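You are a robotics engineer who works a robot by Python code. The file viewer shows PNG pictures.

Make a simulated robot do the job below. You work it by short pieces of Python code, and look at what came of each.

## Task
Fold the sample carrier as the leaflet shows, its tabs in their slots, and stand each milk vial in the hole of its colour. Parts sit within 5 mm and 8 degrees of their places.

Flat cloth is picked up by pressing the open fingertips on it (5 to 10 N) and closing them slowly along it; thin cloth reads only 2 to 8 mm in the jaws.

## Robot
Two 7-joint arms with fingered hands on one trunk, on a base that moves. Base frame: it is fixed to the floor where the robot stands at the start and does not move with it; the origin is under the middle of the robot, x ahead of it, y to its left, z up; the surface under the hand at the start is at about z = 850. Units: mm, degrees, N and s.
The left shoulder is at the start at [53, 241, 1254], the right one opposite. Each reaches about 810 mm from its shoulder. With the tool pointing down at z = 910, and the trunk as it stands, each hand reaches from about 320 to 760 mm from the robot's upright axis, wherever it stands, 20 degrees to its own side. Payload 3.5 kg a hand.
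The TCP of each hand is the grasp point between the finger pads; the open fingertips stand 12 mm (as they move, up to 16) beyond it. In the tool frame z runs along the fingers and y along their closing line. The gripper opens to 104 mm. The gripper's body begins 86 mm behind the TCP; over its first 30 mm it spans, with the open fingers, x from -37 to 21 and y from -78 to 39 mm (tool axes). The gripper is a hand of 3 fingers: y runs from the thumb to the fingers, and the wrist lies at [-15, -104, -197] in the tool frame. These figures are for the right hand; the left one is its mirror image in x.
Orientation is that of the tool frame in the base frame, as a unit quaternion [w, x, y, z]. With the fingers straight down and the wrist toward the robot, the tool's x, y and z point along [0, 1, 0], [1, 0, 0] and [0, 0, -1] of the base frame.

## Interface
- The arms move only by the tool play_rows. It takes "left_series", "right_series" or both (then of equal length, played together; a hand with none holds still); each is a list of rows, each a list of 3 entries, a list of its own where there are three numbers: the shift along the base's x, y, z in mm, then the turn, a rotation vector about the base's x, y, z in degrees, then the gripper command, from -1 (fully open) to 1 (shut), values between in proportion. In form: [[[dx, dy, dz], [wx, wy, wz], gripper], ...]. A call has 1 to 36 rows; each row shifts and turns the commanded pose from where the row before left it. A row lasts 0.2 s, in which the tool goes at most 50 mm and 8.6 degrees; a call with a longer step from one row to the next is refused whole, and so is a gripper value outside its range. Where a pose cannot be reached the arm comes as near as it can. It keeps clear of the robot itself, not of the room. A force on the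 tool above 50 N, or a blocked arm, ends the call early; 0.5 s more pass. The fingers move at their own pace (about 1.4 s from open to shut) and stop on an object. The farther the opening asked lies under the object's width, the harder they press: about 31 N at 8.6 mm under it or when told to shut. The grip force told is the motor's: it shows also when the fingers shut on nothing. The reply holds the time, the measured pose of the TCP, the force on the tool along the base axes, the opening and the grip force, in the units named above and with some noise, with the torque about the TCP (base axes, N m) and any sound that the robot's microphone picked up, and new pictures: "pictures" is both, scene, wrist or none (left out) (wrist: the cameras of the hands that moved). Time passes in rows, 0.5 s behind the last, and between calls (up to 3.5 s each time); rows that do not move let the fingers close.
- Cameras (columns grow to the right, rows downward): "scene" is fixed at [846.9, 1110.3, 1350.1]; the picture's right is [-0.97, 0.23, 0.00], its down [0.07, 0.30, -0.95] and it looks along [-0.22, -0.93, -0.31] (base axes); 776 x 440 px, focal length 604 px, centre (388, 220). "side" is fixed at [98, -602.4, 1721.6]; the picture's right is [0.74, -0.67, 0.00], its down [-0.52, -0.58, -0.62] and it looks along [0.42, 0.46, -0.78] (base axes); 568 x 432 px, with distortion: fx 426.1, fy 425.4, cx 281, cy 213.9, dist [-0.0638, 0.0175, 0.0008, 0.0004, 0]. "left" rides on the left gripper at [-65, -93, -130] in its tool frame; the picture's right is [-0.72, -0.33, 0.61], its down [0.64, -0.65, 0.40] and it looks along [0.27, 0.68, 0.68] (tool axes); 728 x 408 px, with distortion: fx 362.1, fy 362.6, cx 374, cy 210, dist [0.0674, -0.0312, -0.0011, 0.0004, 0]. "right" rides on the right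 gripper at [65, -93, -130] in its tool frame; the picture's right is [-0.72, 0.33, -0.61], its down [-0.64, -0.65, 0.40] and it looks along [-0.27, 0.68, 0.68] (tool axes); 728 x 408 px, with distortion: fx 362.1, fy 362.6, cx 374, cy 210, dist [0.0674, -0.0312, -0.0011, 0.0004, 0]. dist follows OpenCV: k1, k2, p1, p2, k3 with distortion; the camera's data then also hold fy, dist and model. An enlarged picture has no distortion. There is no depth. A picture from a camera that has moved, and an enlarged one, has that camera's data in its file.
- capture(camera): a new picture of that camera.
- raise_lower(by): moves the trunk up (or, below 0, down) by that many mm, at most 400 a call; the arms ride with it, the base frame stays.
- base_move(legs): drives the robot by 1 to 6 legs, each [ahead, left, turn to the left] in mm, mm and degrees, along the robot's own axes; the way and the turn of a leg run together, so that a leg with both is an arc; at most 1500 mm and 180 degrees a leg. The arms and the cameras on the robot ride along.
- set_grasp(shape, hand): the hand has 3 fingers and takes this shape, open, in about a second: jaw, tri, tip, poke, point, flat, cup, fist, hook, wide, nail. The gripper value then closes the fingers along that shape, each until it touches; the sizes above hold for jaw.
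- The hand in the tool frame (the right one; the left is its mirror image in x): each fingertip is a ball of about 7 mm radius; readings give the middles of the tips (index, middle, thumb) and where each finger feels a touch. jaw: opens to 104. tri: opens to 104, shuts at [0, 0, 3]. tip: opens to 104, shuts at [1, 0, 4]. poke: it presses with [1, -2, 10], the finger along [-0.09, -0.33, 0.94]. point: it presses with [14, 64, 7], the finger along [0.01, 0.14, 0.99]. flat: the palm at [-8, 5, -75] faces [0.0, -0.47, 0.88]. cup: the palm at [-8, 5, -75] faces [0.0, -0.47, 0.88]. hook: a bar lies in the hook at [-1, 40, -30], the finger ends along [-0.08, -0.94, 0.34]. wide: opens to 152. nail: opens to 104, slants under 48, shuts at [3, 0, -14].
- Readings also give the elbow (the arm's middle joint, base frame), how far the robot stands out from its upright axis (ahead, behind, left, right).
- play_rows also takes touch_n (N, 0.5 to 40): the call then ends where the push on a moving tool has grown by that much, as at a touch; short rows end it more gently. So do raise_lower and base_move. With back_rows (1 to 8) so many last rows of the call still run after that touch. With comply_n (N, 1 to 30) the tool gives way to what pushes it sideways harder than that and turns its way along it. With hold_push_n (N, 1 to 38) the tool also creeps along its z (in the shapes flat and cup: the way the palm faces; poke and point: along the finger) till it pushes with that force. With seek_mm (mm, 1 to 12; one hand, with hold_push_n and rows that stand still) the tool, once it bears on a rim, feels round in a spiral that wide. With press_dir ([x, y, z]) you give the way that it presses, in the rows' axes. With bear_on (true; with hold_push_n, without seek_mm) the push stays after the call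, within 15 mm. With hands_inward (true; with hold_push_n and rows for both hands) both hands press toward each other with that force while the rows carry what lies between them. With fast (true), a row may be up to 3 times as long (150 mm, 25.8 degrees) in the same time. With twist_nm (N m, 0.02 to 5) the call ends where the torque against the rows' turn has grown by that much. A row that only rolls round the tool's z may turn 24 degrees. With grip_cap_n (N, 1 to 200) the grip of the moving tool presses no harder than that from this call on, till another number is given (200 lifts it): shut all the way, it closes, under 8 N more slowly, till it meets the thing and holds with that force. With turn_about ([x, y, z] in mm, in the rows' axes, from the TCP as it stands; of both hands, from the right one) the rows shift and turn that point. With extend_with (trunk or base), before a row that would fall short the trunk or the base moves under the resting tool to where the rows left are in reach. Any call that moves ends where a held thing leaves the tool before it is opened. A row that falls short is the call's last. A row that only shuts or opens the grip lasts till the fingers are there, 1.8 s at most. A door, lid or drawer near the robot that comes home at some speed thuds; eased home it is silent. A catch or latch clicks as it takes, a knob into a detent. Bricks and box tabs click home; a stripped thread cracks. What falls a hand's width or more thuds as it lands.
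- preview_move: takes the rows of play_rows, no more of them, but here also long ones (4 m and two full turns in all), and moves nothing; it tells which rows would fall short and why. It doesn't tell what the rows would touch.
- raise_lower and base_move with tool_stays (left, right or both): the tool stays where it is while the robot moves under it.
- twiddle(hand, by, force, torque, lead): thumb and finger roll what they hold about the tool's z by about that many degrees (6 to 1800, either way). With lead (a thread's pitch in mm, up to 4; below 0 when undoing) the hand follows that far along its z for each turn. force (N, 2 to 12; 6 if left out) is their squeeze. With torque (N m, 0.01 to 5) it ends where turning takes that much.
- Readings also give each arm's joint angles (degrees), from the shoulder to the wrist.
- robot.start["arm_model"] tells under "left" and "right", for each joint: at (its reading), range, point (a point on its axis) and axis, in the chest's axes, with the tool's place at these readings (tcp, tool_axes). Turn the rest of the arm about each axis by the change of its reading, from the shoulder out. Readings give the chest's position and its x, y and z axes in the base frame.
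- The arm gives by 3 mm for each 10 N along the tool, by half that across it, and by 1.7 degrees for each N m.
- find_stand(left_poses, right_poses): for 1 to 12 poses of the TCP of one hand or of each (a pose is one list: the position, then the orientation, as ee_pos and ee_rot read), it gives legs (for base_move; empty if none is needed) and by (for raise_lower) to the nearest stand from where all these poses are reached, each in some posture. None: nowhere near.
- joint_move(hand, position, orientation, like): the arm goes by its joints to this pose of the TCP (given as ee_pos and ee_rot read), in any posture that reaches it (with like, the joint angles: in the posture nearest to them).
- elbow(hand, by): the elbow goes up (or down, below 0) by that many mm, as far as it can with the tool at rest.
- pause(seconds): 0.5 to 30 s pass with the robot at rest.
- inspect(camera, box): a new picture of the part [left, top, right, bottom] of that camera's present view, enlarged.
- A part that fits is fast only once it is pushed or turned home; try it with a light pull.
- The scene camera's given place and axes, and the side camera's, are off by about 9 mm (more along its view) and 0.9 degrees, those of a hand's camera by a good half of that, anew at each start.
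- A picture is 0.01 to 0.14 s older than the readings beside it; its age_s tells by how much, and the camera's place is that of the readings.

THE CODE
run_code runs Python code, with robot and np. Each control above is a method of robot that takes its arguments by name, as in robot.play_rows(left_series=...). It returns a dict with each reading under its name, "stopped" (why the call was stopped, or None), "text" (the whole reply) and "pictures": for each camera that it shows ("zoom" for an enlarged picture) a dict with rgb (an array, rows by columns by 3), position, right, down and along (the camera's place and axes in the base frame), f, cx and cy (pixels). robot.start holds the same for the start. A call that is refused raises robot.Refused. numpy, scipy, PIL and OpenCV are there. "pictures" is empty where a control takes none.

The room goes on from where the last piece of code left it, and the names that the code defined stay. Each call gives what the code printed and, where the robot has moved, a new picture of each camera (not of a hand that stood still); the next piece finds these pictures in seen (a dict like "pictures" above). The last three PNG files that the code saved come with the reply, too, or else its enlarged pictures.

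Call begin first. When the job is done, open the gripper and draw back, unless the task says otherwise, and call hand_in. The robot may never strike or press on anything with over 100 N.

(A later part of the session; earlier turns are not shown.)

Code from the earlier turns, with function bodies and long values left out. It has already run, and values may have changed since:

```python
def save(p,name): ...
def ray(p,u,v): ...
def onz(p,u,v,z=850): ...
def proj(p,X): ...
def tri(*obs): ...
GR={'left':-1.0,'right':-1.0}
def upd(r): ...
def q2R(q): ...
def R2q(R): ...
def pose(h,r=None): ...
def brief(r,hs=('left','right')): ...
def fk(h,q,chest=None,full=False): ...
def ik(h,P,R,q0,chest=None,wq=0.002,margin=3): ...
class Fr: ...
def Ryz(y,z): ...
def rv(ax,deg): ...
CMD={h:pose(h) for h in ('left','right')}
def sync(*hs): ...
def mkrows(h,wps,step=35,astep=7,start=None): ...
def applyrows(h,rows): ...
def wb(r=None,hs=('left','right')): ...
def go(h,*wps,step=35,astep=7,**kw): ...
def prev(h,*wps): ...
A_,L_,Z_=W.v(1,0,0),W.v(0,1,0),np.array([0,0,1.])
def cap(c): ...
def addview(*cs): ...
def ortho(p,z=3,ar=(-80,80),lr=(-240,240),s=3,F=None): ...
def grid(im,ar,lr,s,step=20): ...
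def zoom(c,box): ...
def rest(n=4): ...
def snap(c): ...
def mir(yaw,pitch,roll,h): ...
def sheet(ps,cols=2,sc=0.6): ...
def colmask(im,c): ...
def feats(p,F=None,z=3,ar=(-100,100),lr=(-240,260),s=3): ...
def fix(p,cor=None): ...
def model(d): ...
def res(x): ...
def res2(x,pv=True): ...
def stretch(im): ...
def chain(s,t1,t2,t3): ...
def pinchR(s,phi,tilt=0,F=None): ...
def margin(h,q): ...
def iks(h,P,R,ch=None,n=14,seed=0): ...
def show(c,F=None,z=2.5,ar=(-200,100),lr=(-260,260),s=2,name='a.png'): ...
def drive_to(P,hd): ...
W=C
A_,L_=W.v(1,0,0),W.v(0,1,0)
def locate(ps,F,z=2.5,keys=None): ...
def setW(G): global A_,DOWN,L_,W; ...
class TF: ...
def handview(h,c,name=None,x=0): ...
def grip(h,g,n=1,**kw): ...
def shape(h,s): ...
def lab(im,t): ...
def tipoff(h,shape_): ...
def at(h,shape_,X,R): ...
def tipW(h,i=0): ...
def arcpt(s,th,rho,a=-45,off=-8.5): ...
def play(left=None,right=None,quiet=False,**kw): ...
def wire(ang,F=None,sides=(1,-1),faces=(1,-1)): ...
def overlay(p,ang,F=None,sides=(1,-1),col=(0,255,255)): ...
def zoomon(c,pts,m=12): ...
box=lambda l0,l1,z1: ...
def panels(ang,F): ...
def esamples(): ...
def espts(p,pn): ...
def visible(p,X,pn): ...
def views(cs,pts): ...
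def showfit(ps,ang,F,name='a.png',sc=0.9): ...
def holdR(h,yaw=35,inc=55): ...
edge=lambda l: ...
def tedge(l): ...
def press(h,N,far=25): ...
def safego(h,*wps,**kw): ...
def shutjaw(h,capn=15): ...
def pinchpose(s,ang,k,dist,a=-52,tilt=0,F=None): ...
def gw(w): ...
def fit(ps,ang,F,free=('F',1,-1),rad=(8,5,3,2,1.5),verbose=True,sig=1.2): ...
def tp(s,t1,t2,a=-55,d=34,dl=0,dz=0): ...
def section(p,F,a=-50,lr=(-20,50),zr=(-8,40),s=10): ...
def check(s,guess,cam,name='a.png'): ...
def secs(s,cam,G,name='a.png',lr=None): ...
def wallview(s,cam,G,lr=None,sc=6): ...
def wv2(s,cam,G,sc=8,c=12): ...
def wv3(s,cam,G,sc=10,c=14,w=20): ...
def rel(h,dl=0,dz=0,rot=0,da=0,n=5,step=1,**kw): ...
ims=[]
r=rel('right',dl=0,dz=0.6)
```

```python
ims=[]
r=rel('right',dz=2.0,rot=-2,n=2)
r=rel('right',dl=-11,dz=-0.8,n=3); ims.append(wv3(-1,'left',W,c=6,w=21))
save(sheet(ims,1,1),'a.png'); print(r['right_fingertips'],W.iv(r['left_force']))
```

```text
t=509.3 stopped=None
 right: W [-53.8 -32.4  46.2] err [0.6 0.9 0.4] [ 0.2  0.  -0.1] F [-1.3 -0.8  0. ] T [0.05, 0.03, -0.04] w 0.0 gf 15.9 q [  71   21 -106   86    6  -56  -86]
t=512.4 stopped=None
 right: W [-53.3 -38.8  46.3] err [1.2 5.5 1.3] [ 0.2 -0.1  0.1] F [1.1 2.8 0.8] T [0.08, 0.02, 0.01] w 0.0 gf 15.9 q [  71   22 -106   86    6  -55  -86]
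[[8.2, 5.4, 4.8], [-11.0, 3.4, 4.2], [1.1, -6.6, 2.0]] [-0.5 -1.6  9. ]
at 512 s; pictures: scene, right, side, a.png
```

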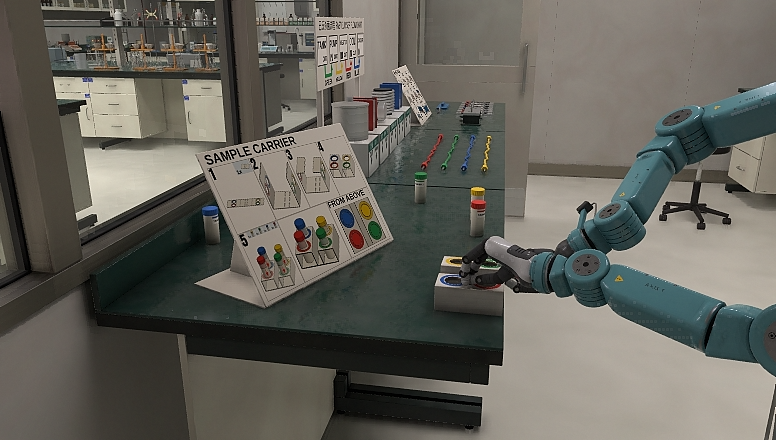

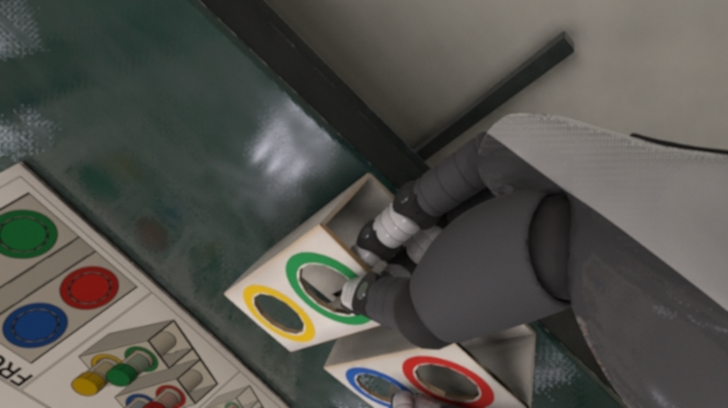

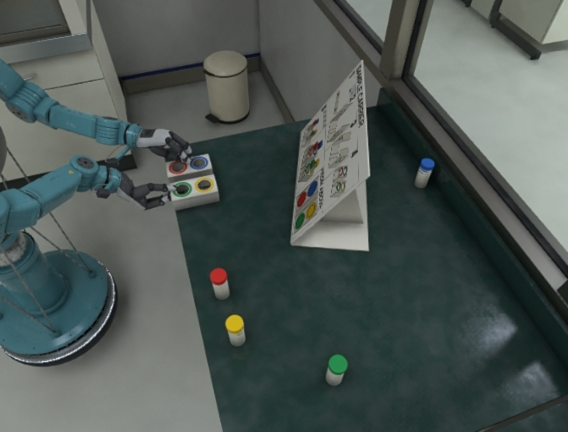

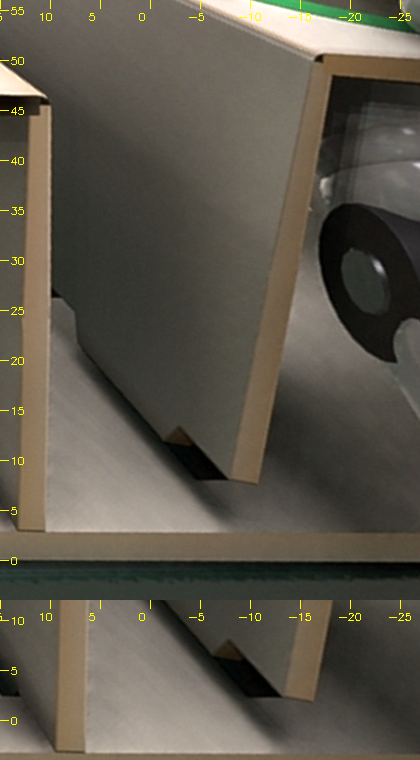

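```python
ims=[]
r=go('left',(CMD['left'][0]-1.0*Z_+1.0*L_,None,None,2),(None,None,None,2)); print(r['left_fingertips'])
r=rel('right',dl=-5.5,dz=-0.3,n=4); ims.append(wv3(-1,'left',W,c=10,w=23))
save(sheet(ims,1,1),'a.png'); print(r['right_fingertips'],W.iv(r['left_force']))
```

```text
t=513.3 stopped=None
 left: W [-0.2 47.9 54.7] err [-1.  -3.   5.2] [-0.4 -0.8 -0.3] F [-1.8 -2.4 11.8] T [-0.01, -0.08, 0.02] w 0.1 gf 4.7 q [ 29  -1 -30  71 -44 -17  56]
[[-6.7, 5.9, 5.0], [10.9, 2.3, 4.0], [-0.7, -0.2, 0.1]]
t=515.4 stopped=None
 right: W [-52.9 -45.6  46.6] err [1.5 4.2 1.9] [ 0.1 -0.1  0. ] F [ 0.8  4.3 -0.4] T [0.1, 0.09, 0.02] w 0.0 gf 16.2 q [  71   23 -106   86    6  -54  -86]
[[8.2, 5.4, 4.8], [-11.0, 3.4, 4.2], [1.1, -6.6, 2.0]] [-1.8 -2.4  9.7]
at 515 s; pictures: scene, right, side, a.png
```

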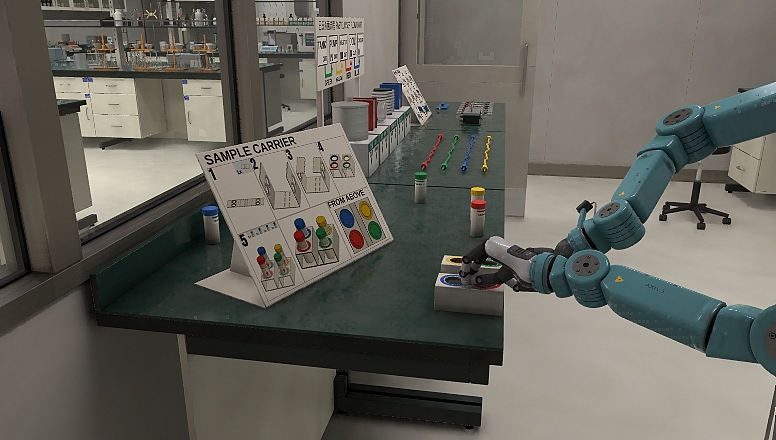

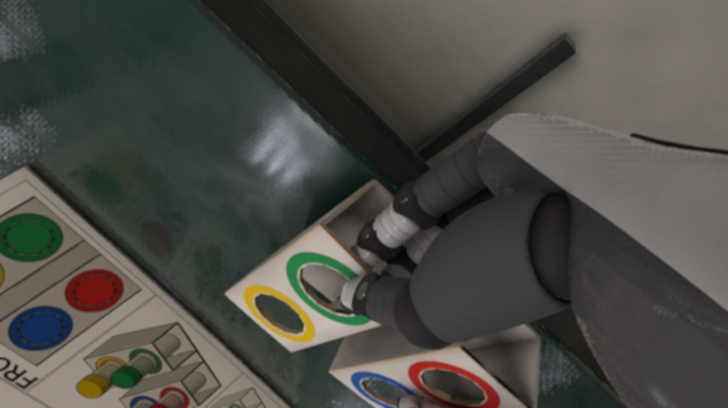

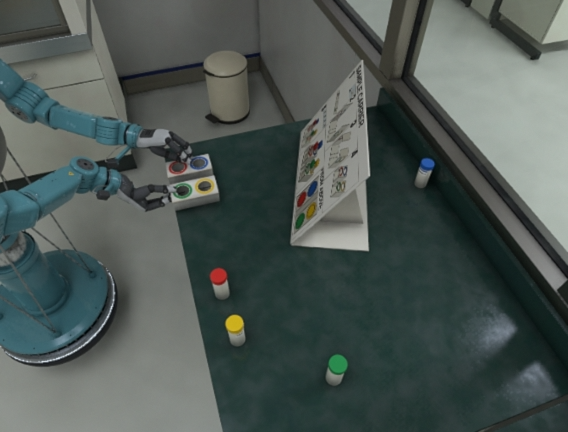

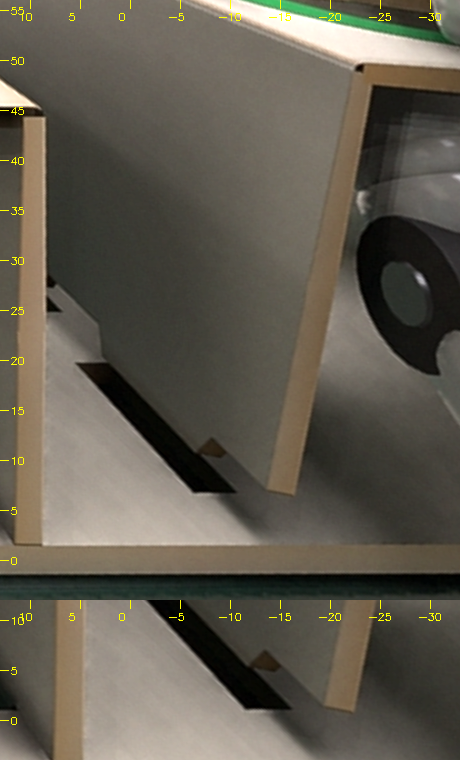

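```python
ims=[]
r=rel('right',dl=-1.0,dz=0,n=3); ims.append(wv3(-1,'left',W,c=11,w=21))
r=rel('right',dl=-0.2,dz=-1.6,rot=2.0,n=4); ims.append(wv3(-1,'left',W,c=11,w=21))
if 'heard' not in r['text']:
    r=rel('right',dl=0.3,dz=-1.2,rot=0,n=5); ims.append(wv3(-1,'left',W,c=11,w=21))
save(sheet(ims,3,1),'a.png'); print(r['right_fingertips'],W.iv(r['left_force']))
```

```text
t=516.3 stopped=None
 right: W [-53.7 -46.1  45.7] err [0.7 4.7 1. ] [ 0.2 -0.2  0.2] F [3.2 4.  0.1] T [0.13, 0.02, 0.02] w 0.0 gf 16.1 q [  71   23 -106   86    6  -54  -86]
t=517.6 stopped=None
 right: W [-53.1 -47.1  44.7] err [1.4 3.9 1.6] [ 0.5 -0.2  0.5] F [ 3.   3.5 -0.9] T [0.12, 0.03, 0.01] w 0.0 gf 16.2 q [  71   22 -106   86    5  -55  -87]
t=519.1 stopped=None
 right: W [-53.  -48.1  44.3] err [1.4 2.6 2.4] [ 0.2 -0.2  0.5] F [1.4 1.9 1.3] T [0.07, 0.08, 0.01] w 0.0 gf 16.1 q [  71   22 -106   86    5  -55  -86]
[[8.2, 5.4, 4.8], [-11.2, 3.8, 3.5], [1.9, -7.9, 2.8]] [-1.2 -3.4 10.5]
at 519 s; pictures: scene, side, a.png
```

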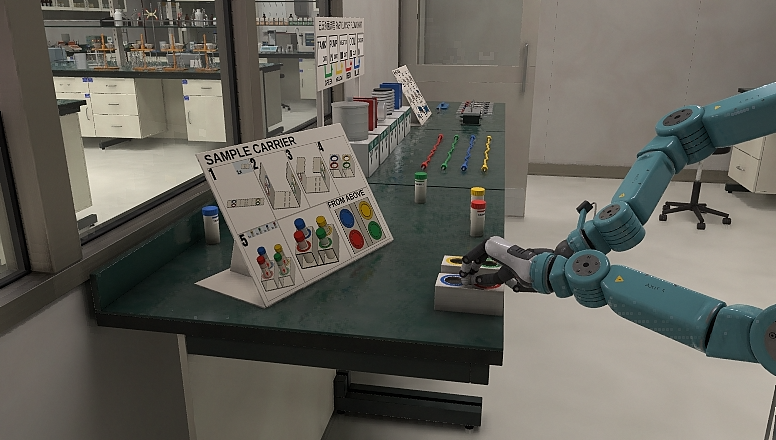

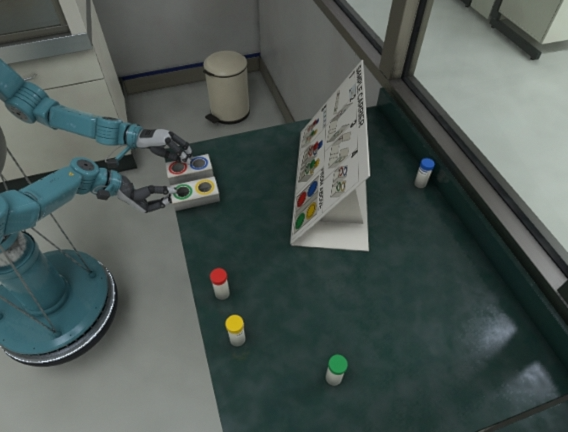

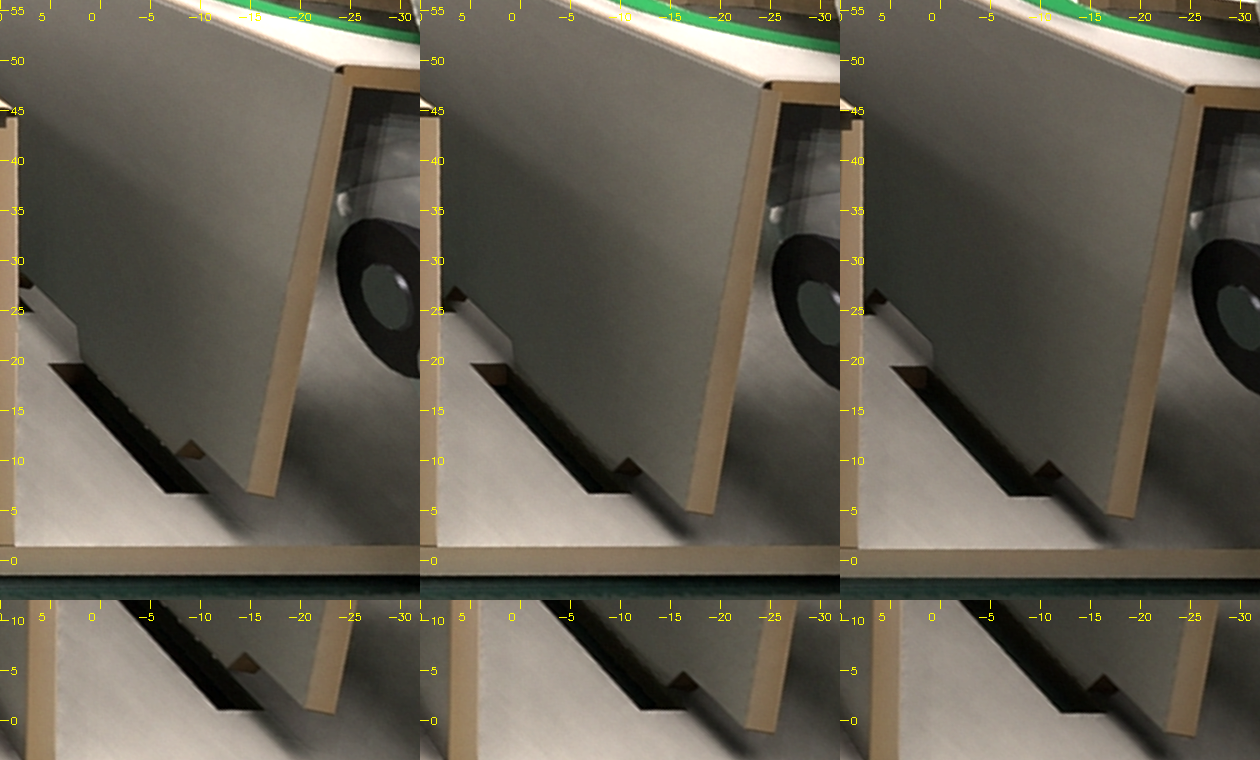

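```python
ims=[]
for dl,dz in ((5,0.3),(4,0.5),(4,0.3)):
    r=rel('right',dl=dl,dz=dz); ims.append(wv3(-1,'left',W,c=7,w=21))
    if 'heard' in r['text']: break
save(sheet(ims,3,1),'a.png'); print(r['right_fingertips'],W.iv(r['left_force']))
```

```text
t=521.4 stopped=None
 right: W [-52.7 -47.4  43.8] err [ 1.7 -1.6  1.6] [ 0.1 -0.3 -0. ] F [-0.6 -2.5  4.5] T [0.05, 0.01, 0.0] w 0.0 gf 16.1 q [  71   22 -106   86    5  -56  -87]
t=523.5 stopped=None
 right: W [-52.9 -43.2  45. ] err [ 1.5 -1.4  2.3] [-0.  -0.2 -0. ] F [-1.4 -1.9  3.4] T [0.04, -0.01, 0.0] w 0.0 gf 15.9 q [  71   21 -106   86    5  -56  -87]
t=525.6 stopped=None
 right: W [-54.2 -39.7  45.3] err [ 0.2 -2.   2.3] [ 0.1 -0.3 -0. ] F [-0.8 -2.7  4. ] T [0.04, -0.01, 0.01] w 0.0 gf 16.0 q [  71   21 -106   85    6  -57  -87]
[[4.3, 4.8, 3.6], [-11.8, 3.8, 3.7], [0.2, -7.3, 3.5]] [-0.7  0.1  9.4]
at 526 s; pictures: scene, right, side, a.png
```

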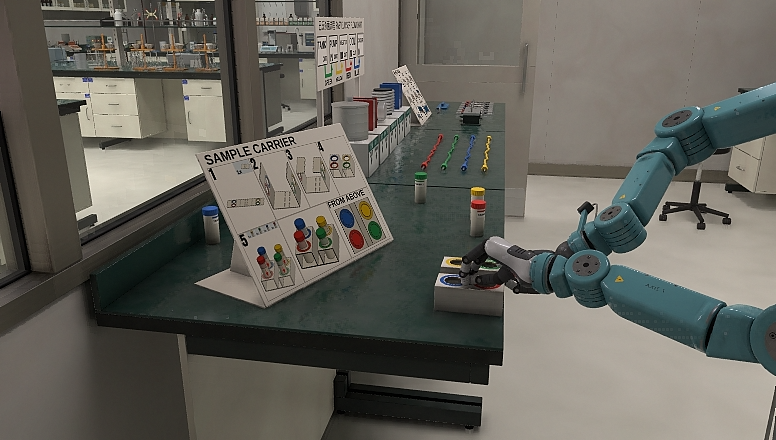

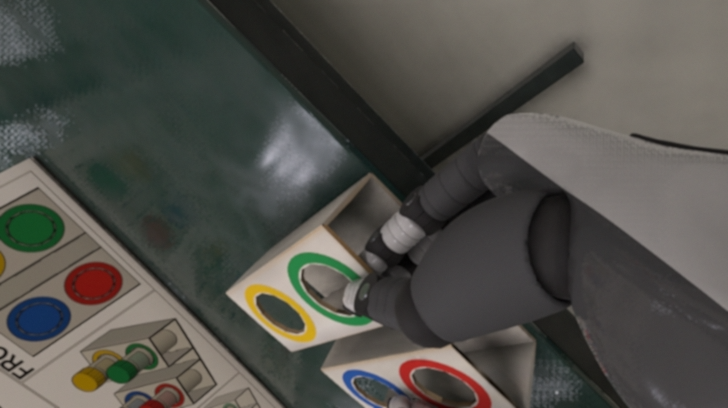

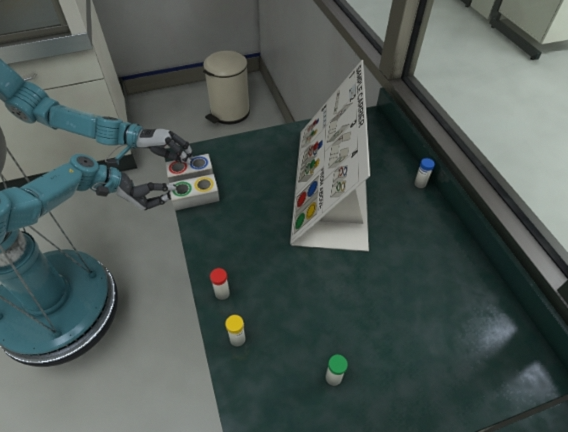

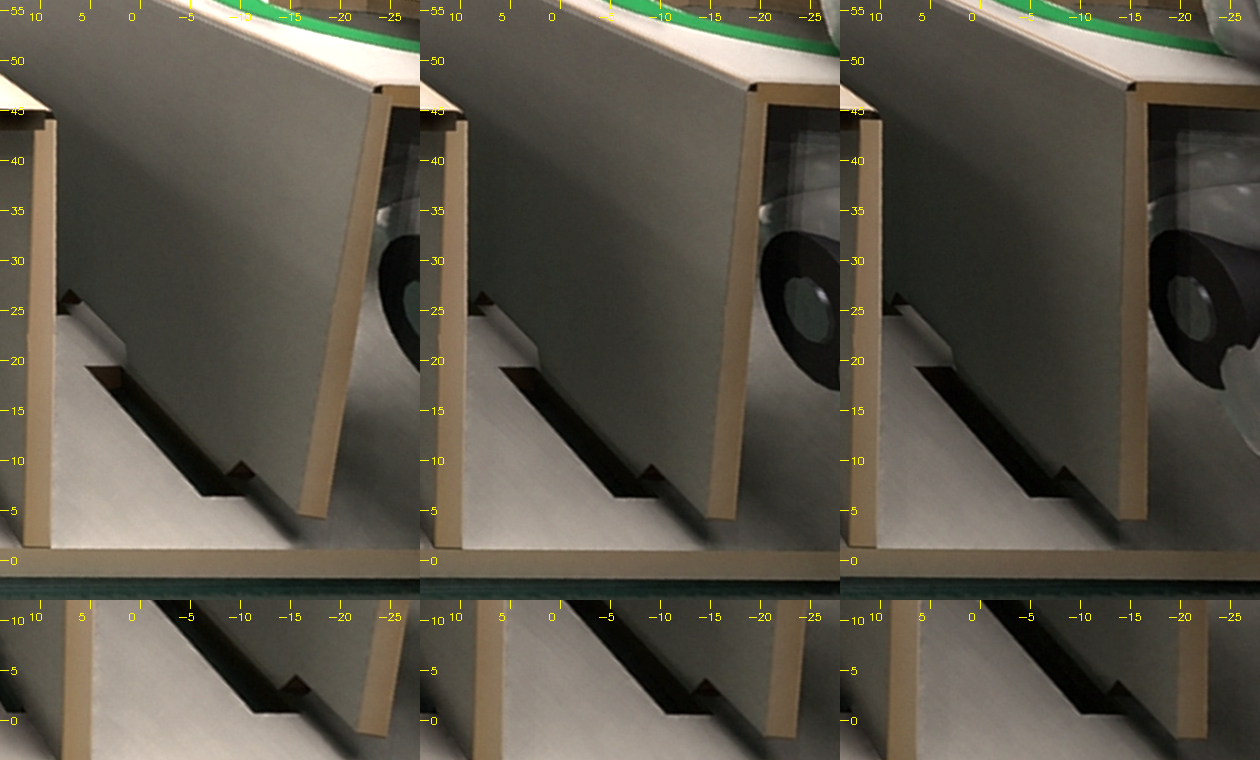

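```python
ims=[]
for dl,dz in ((1.5,1.2),(1.2,0.4),(1.2,0.0)):
    r=rel('right',dl=dl,dz=dz); ims.append(wv3(-1,'left',W,c=5,w=20))
    if 'heard' in r['text']: break
save(sheet(ims,3,1),'a.png'); print(r['right_fingertips'],W.iv(r['left_force']))
```

```text
t=527.1 stopped=None
 right: W [-54.2 -37.3  46.1] err [ 0.3 -1.1  1.9] [ 0.  -0.2 -0. ] F [-0.7 -2.8  1.9] T [0.03, 0.03, -0.01] w 0.0 gf 15.2 q [  71   21 -106   86    6  -57  -87]
t=528.6 stopped=None
 right: W [-53.3 -35.5  45.8] err [ 1.2 -0.5  1.2] [ 0.  -0.1 -0. ] F [-1.3 -1.9  0.4] T [0.08, 0.02, -0.01] w 0.0 gf 15.6 q [  71   20 -106   86    6  -57  -87]
t=530.1 stopped=None
 right: W [-53.1 -34.9  45.6] err [ 1.3 -1.1  1. ] [ 0.1 -0.2  0.1] F [-1.7 -2.7  2.3] T [0.03, 0.03, -0.01] w 0.0 gf 16.3 q [  71   20 -106   85    6  -57  -87]
[[4.3, 4.8, 3.6], [-11.1, 5.1, 4.0], [-1.2, -7.2, 1.9]] [ 0.8  0.2 10.4]
at 530 s; pictures: scene, right, side, a.png
```

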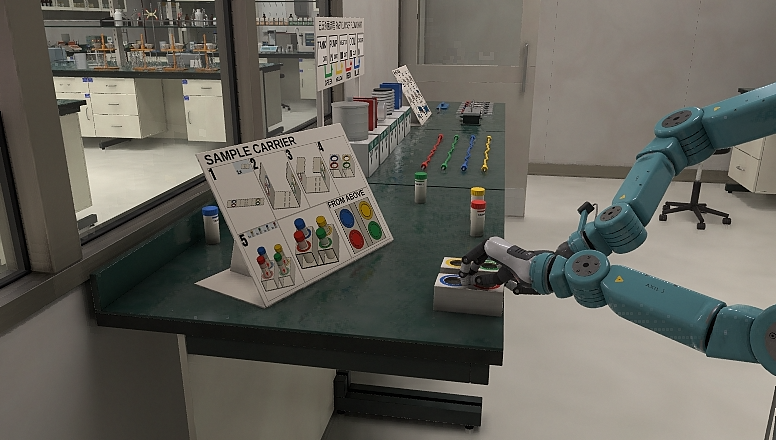

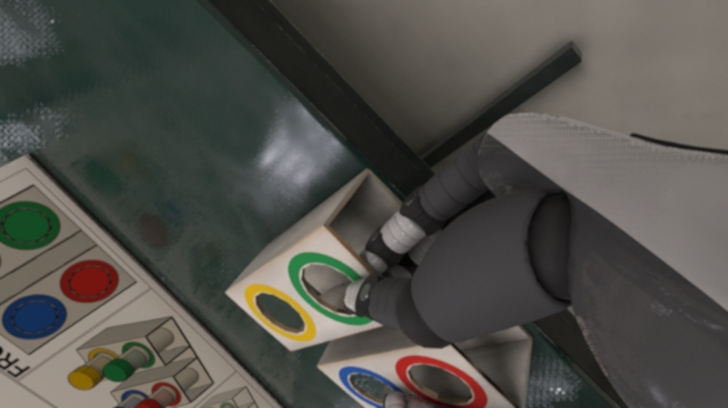

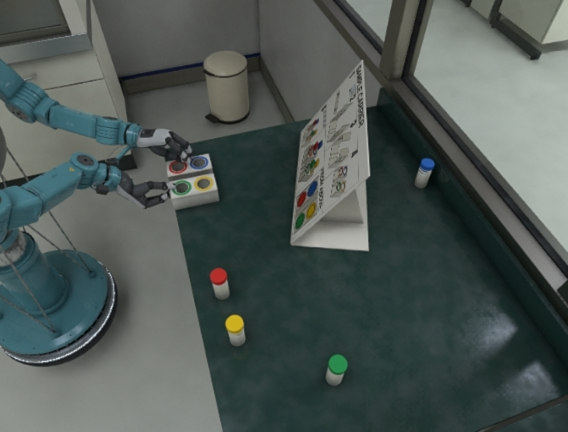

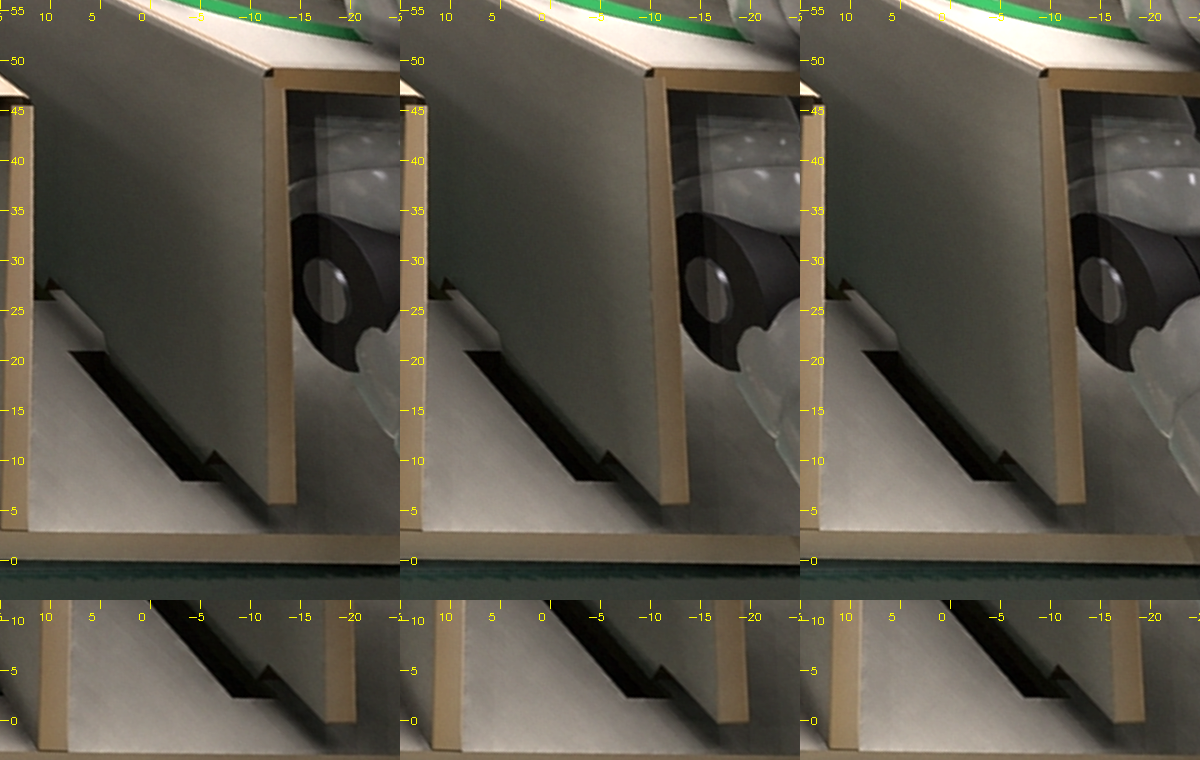

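```python
ims=[]
for dl,dz in ((1.2,0.2),(1.0,0.1)):
    r=rel('right',dl=dl,dz=dz); ims.append(wv3(-1,'left',W,c=3,w=21))
    if 'heard' in r['text']: break
save(sheet(ims,2,1),'a.png'); print(r['right_fingertips'],W.iv(r['left_force']))
```

```text
t=531.6 stopped=None
 right: W [-53.4 -34.7  44.7] err [ 1.  -2.1 -0.1] [-0.  -0.1  0. ] F [-2.1 -3.   1.4] T [0.02, 0.02, -0.01] w 0.0 gf 15.6 q [  71   20 -106   85    6  -57  -87]
t=533.1 stopped=None
 right: W [-54.3 -33.3  45.5] err [ 0.2 -1.7  0.6] [-0.  -0.1  0. ] F [-0.3 -2.7 -0.5] T [0.06, -0.01, -0.04] w 0.0 gf 16.0 q [  71   20 -106   85    6  -57  -87]
[[4.2, 6.2, 4.4], [-11.1, 5.1, 4.0], [-1.2, -7.2, 1.9]] [ 0.1  1.4 10.2]
at 533 s; pictures: scene, side, a.png
```

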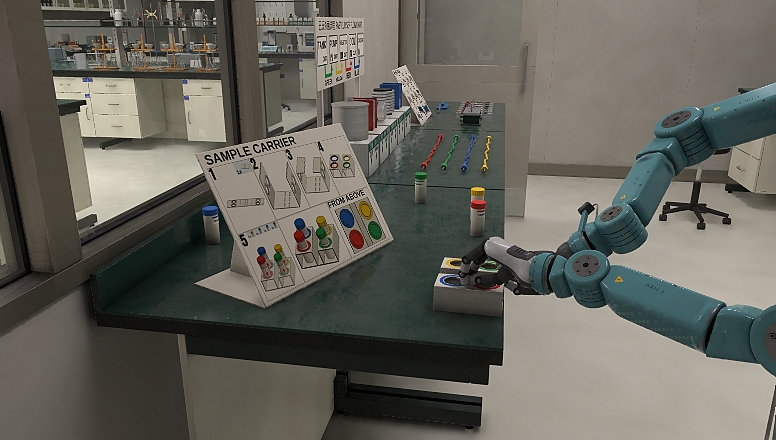

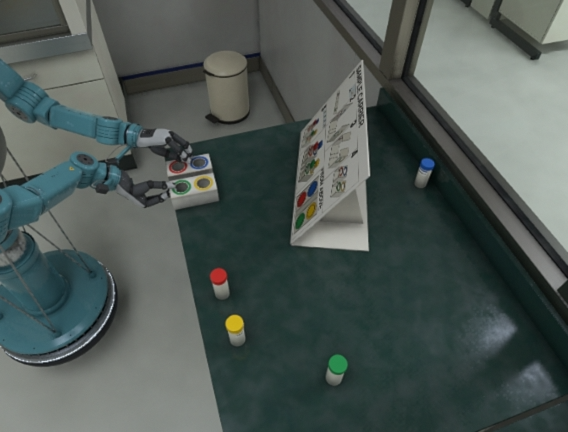

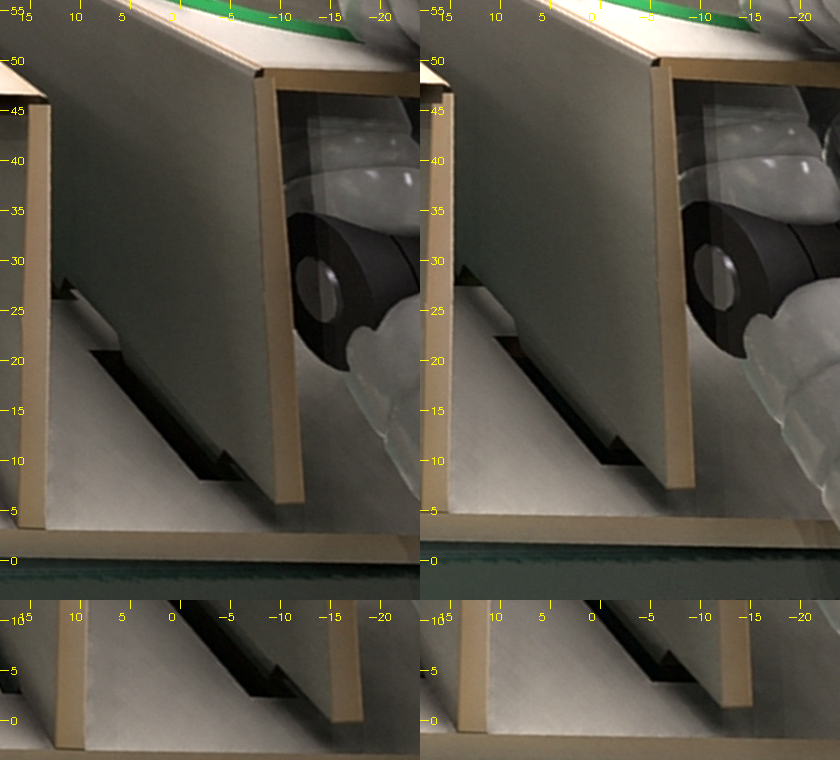

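```python
ims=[]
for dl,dz,rot in ((-0.6,-1.0,0.5),(-0.6,-0.8,0.5)):
    r=rel('right',dl=dl,dz=dz,rot=rot); ims.append(wv3(-1,'left',W,c=3,w=21))
    if 'heard' in r['text']: break
save(sheet(ims,2,1),'a.png'); print(r['right_fingertips'],W.iv(r['left_force']))
```

```text
t=534.6 stopped=None
 right: W [-54.2 -33.3  45.4] err [ 0.2 -1.1  1.5] [ 0.1 -0.3 -0.4] F [-0.6 -3.2  1.9] T [0.04, 0.06, -0.02] w 0.0 gf 15.9 q [  70   20 -106   85    6  -58  -87]
t=535.9 stopped=None
 right: W [-54.2 -33.2  45.2] err [ 0.2 -0.4  2.1] [-0.2  0.  -0. ] F [-1.3 -2.8  4.1] T [0.07, 0.03, -0.02] w 0.0 gf 16.7 q [  71   20 -106   85    6  -58  -88]
[[3.9, 5.3, 3.4], [-11.1, 5.1, 4.0], [-1.2, -7.2, 1.9]] [ 0.5  1.5 10. ]
at 536 s; pictures: scene, side, a.png
```

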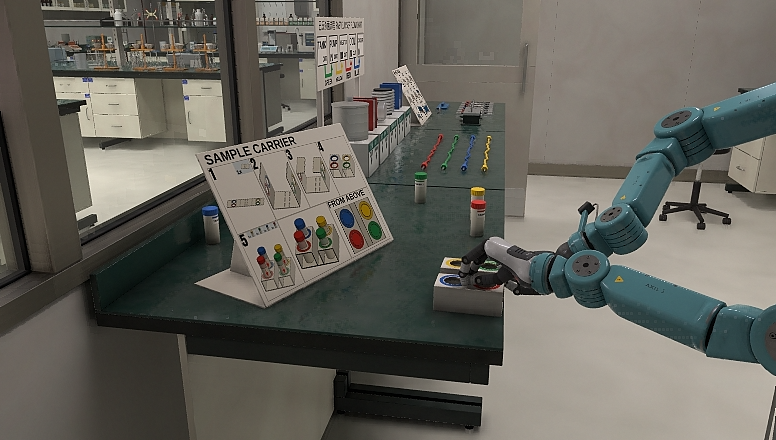

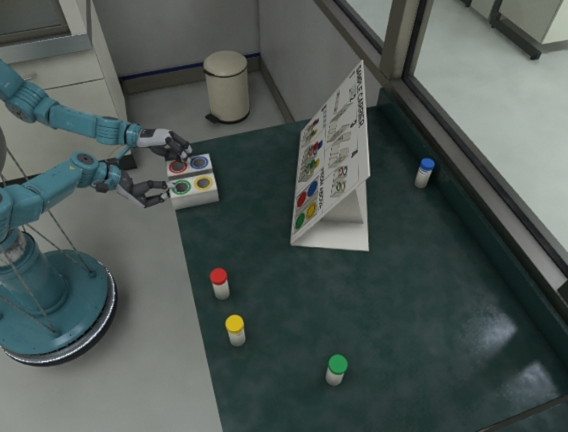

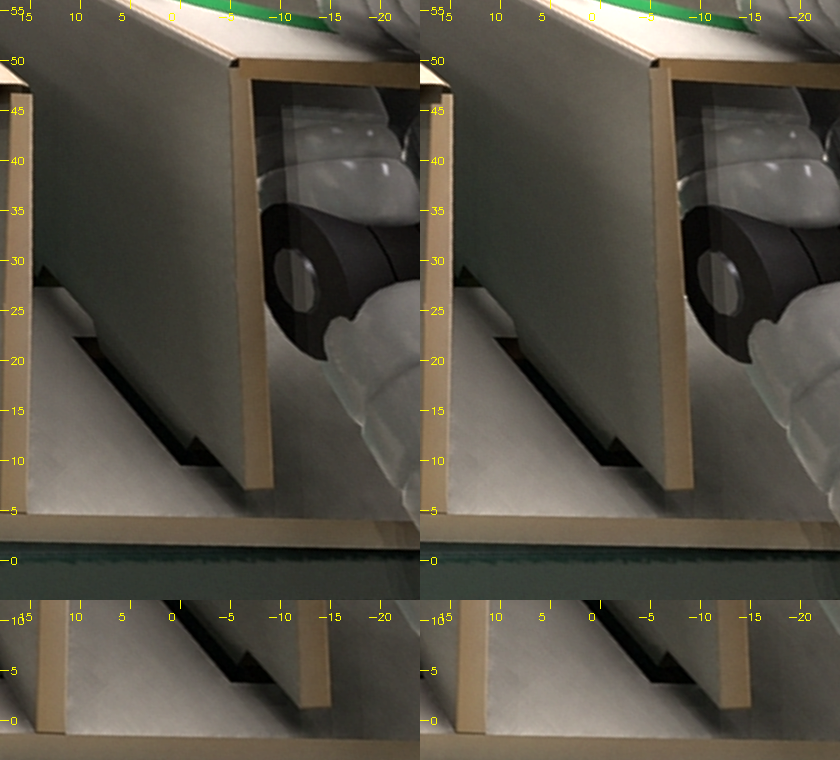

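```python
ims=[]
for dl,dz,rot in ((0.8,1.3,-0.5),(0.9,0.3,-0.3)):
    r=rel('right',dl=dl,dz=dz,rot=rot); ims.append(wv3(-1,'left',W,c=1,w=21))
    if 'heard' in r['text']: break
save(sheet(ims,2,1),'a.png'); print(r['right_fingertips'],W.iv(r['left_force']))
```

```text
t=537.4 stopped=None
 right: W [-52.7 -32.5  46.7] err [ 1.7 -0.5  2.3] [-0.1  0.1 -0.4] F [-0.6 -3.6  1.5] T [0.04, 0.04, -0.01] w 0.0 gf 15.8 q [  71   20 -106   85    6  -58  -87]
t=538.7 stopped=None
 right: W [-52.8 -32.3  46.7] err [ 1.7 -1.2  2. ] [-0.   0.1 -0.1] F [-0.5 -1.8  2.2] T [0.07, 0.02, 0.0] w 0.0 gf 15.9 q [  71   20 -106   85    6  -58  -87]
[[3.9, 5.3, 3.4], [-11.1, 5.1, 4.0], [-1.5, -6.9, 3.2]] [ 0.2  1.6 11.5]
at 539 s; pictures: scene, side, a.png
```

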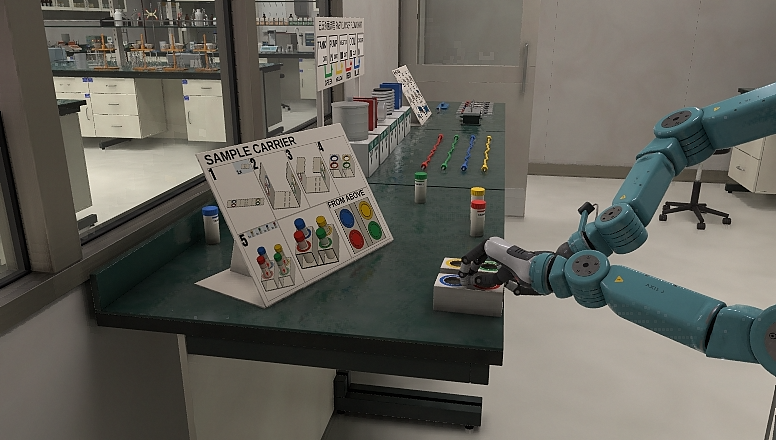

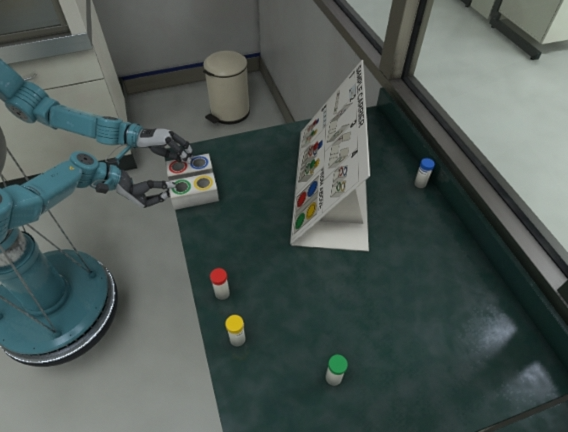

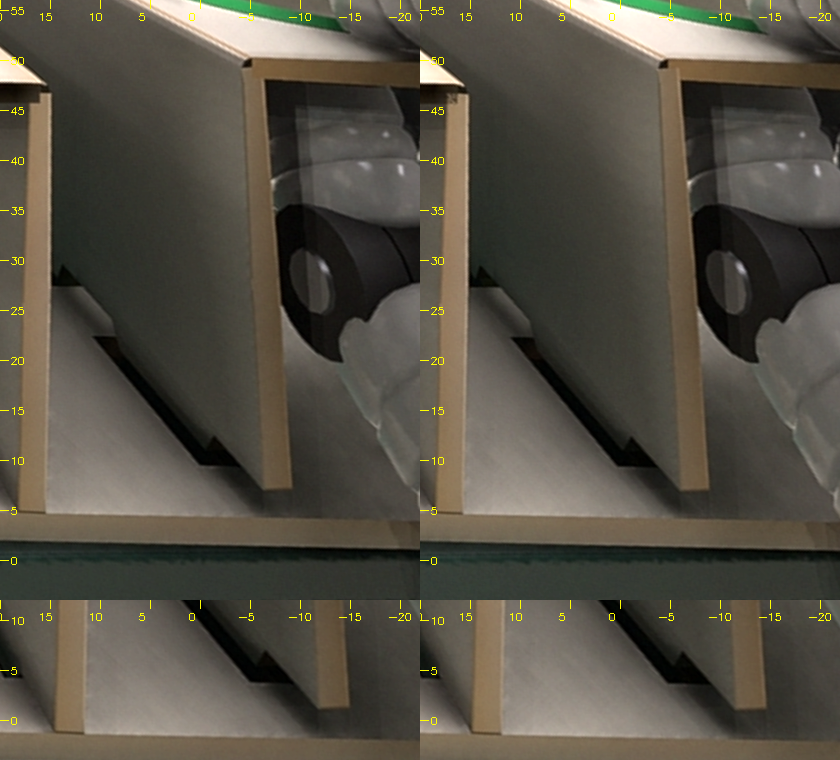

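```python
ims=[]
r=rel('right',dl=-0.5,dz=0.55); ims.append(wv3(-1,'left',W,c=1,w=21))
save(sheet(ims,1,1),'a.png'); print(r['right_fingertips'],r.get('right_touch'),W.iv(r['left_force']))
```

```text
t=540.1 stopped=None
 right: W [-53.  -32.1  46.9] err [ 1.4 -0.4  1.6] [ 0.2  0.2 -0.2] F [ 0.2 -2.3  1.1] T [0.05, 0.03, -0.02] w 0.0 gf 15.4 q [  71   20 -106   85    6  -58  -87]
[[3.9, 5.7, 3.3], [-11.1, 5.1, 4.0], [-1.5, -6.9, 3.2]] [[3.9, 1.1, 4.4], [-10.8, 0.0, 3.6], [-2.0, -2.1, 2.9]] [-0.2  1.4 10.9]
at 540 s; pictures: scene, side, a.png
```

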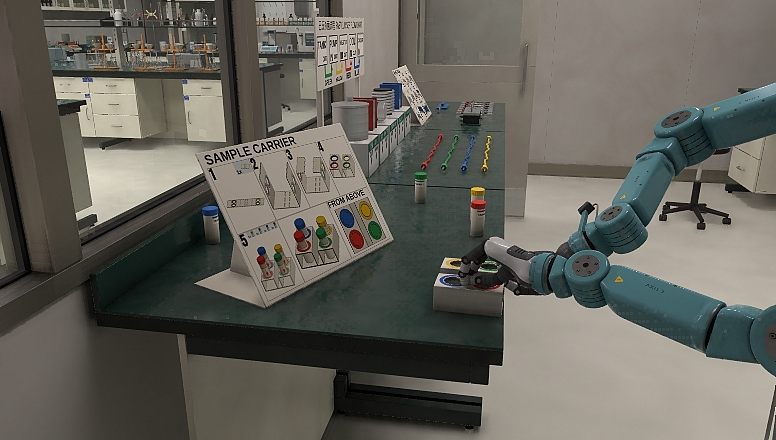

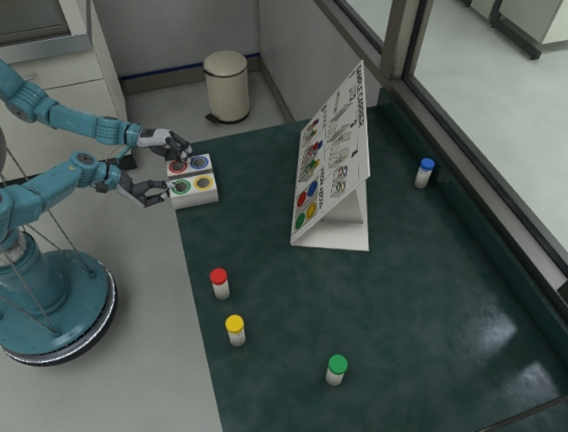

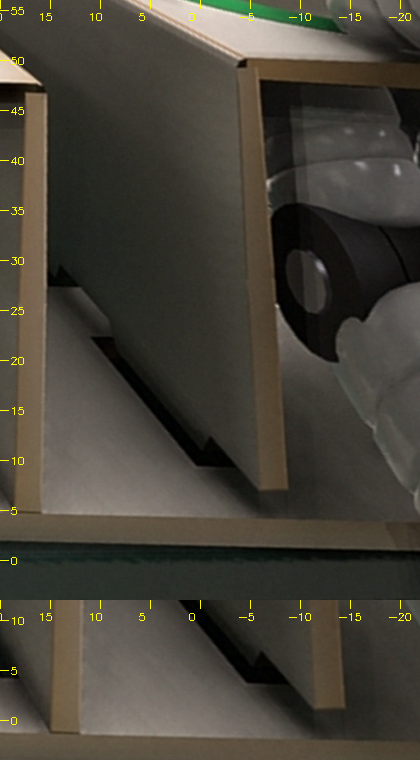

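```python
z=fix(zoomon('left',np.array([W.p(a,l,z) for a in(-60,-20) for l in (-14,2) for z in (2,10)]),2))
save(np.clip((z['rgb'].astype(float)/255)**0.55*330,0,255).astype(np.uint8),'a.png')
ps=views(('side','scene','right','left'),box(-120,120,120))
a_,G=fit(ps,{1:(92.5,87.5,92),-1:(93,84,97)},Fr(W.p(0,4,0),W.hd),rad=(5,3,2,1.5))
save(zoom('right',[270,210,420,330]),'b.png')
```

```text
fit: shift [ 0.7 -1.3] turn -2.17 L [93.9 86.6 89.8] R [90.7 87.1 99.1] n [60, 34, 265, 26, 42, 253, 22] med 0.19 tipL [9.7 0.1] tipR [-17.5   3.3] offs [[-0.3, 3.0, -1.1], [-0.3, -3.0, -0.5], [1.2, 1.4, -0.1], [-0.6, -1.4, -0.9]]
at 540 s; pictures: a.png, b.png
```

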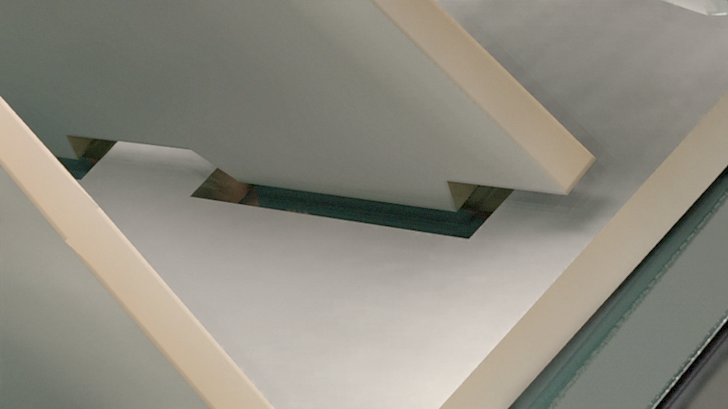

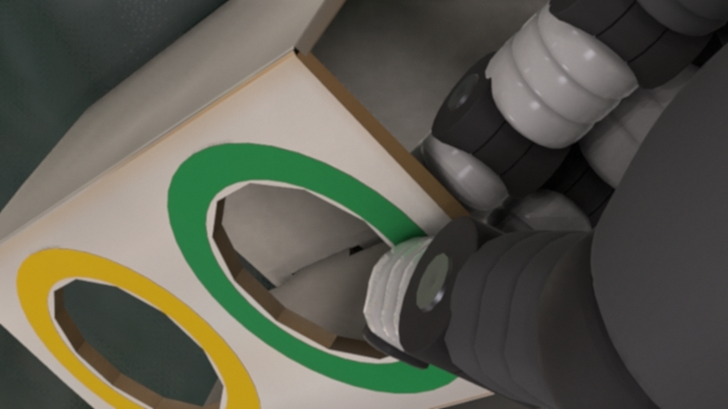

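```python
setW(G)
def tabz(cam,s):
    z=fix(zoomon(cam,np.array([W.p(a,s*l,z) for a in(-60,-20) for l in (3,19) for z in (2,10)]),2))
    return np.clip((z['rgb'].astype(float)/255)**0.55*330,0,255).astype(np.uint8)
r=rel('right',dl=0.8,dz=0.35)
save(tabz('left',-1),'a.png'); print(r['right_fingertips'],r.get('right_touch'),W.iv(r['left_force']))
```

```text
t=541.4 stopped=None
 right: W [-52.1 -36.7  46.9] err [ 1.6 -1.1  1.3] [-0.   0.2 -0.1] F [-1.3 -2.2  1.5] T [0.03, -0.03, -0.03] w 0.0 gf 15.8 q [  71   20 -106   85    6  -58  -87]
[[3.9, 5.7, 3.3], [-12.3, 5.2, 4.0], [-1.5, -6.9, 3.2]] [[4.5, 1.2, 4.5], [-11.4, 0.1, 4.1], [-2.3, -2.6, 3.0]] [-0.1  2.1 10.8]
at 541 s; pictures: scene, side, a.png
```

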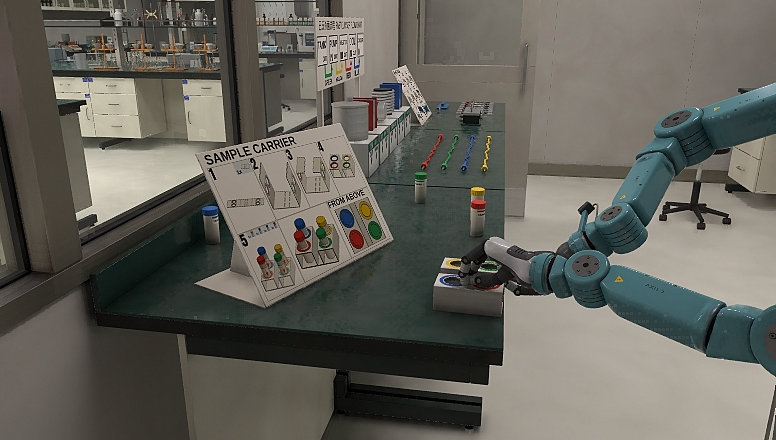

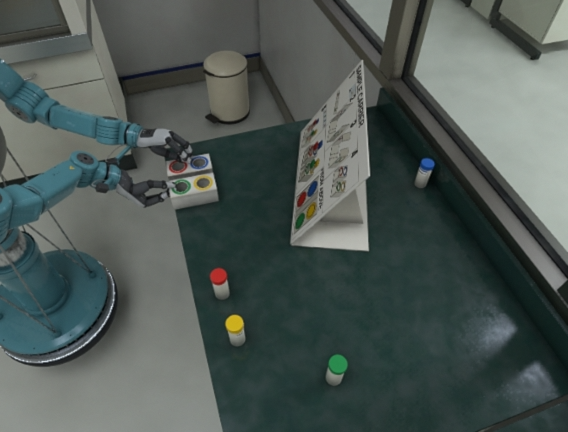

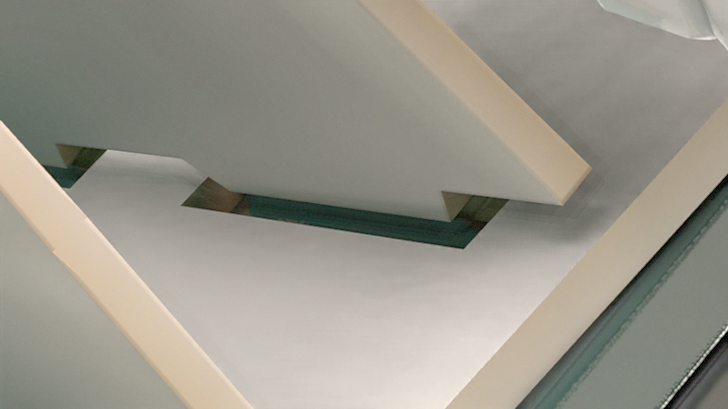

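```python
def dither(h,up,down,hold=1):
    g=GR[h]; rows=[[[0,0,up],[0,0,0],g]]+[[[0,0,0],[0,0,0],g]]*hold+[[[0,0,-down],[0,0,0],g]]+[[[0,0,0],[0,0,0],g]]*5
    return play(**{h:rows})
r=dither('right',1.0,1.3)
save(tabz('left',-1),'a.png'); print(r['right_fingertips'],W.iv(r['left_force']))
```

```text
>> ['heard: click, click, click']
t=543.1 stopped=None
 right: W [-54.2 -35.   46.4] err [-0.5  0.6  1.1] [0.2 0.2 0.1] F [-1.1 -2.6  0.1] T [0.02, 0.04, -0.03] w 0.0 gf 15.4 q [  71   20 -106   85    7  -58  -87]
[[3.9, 5.7, 3.3], [-12.3, 5.2, 4.0], [-0.7, -7.1, 2.0]] [0.  1.7 9.4]
at 543 s; pictures: scene, side, a.png
```

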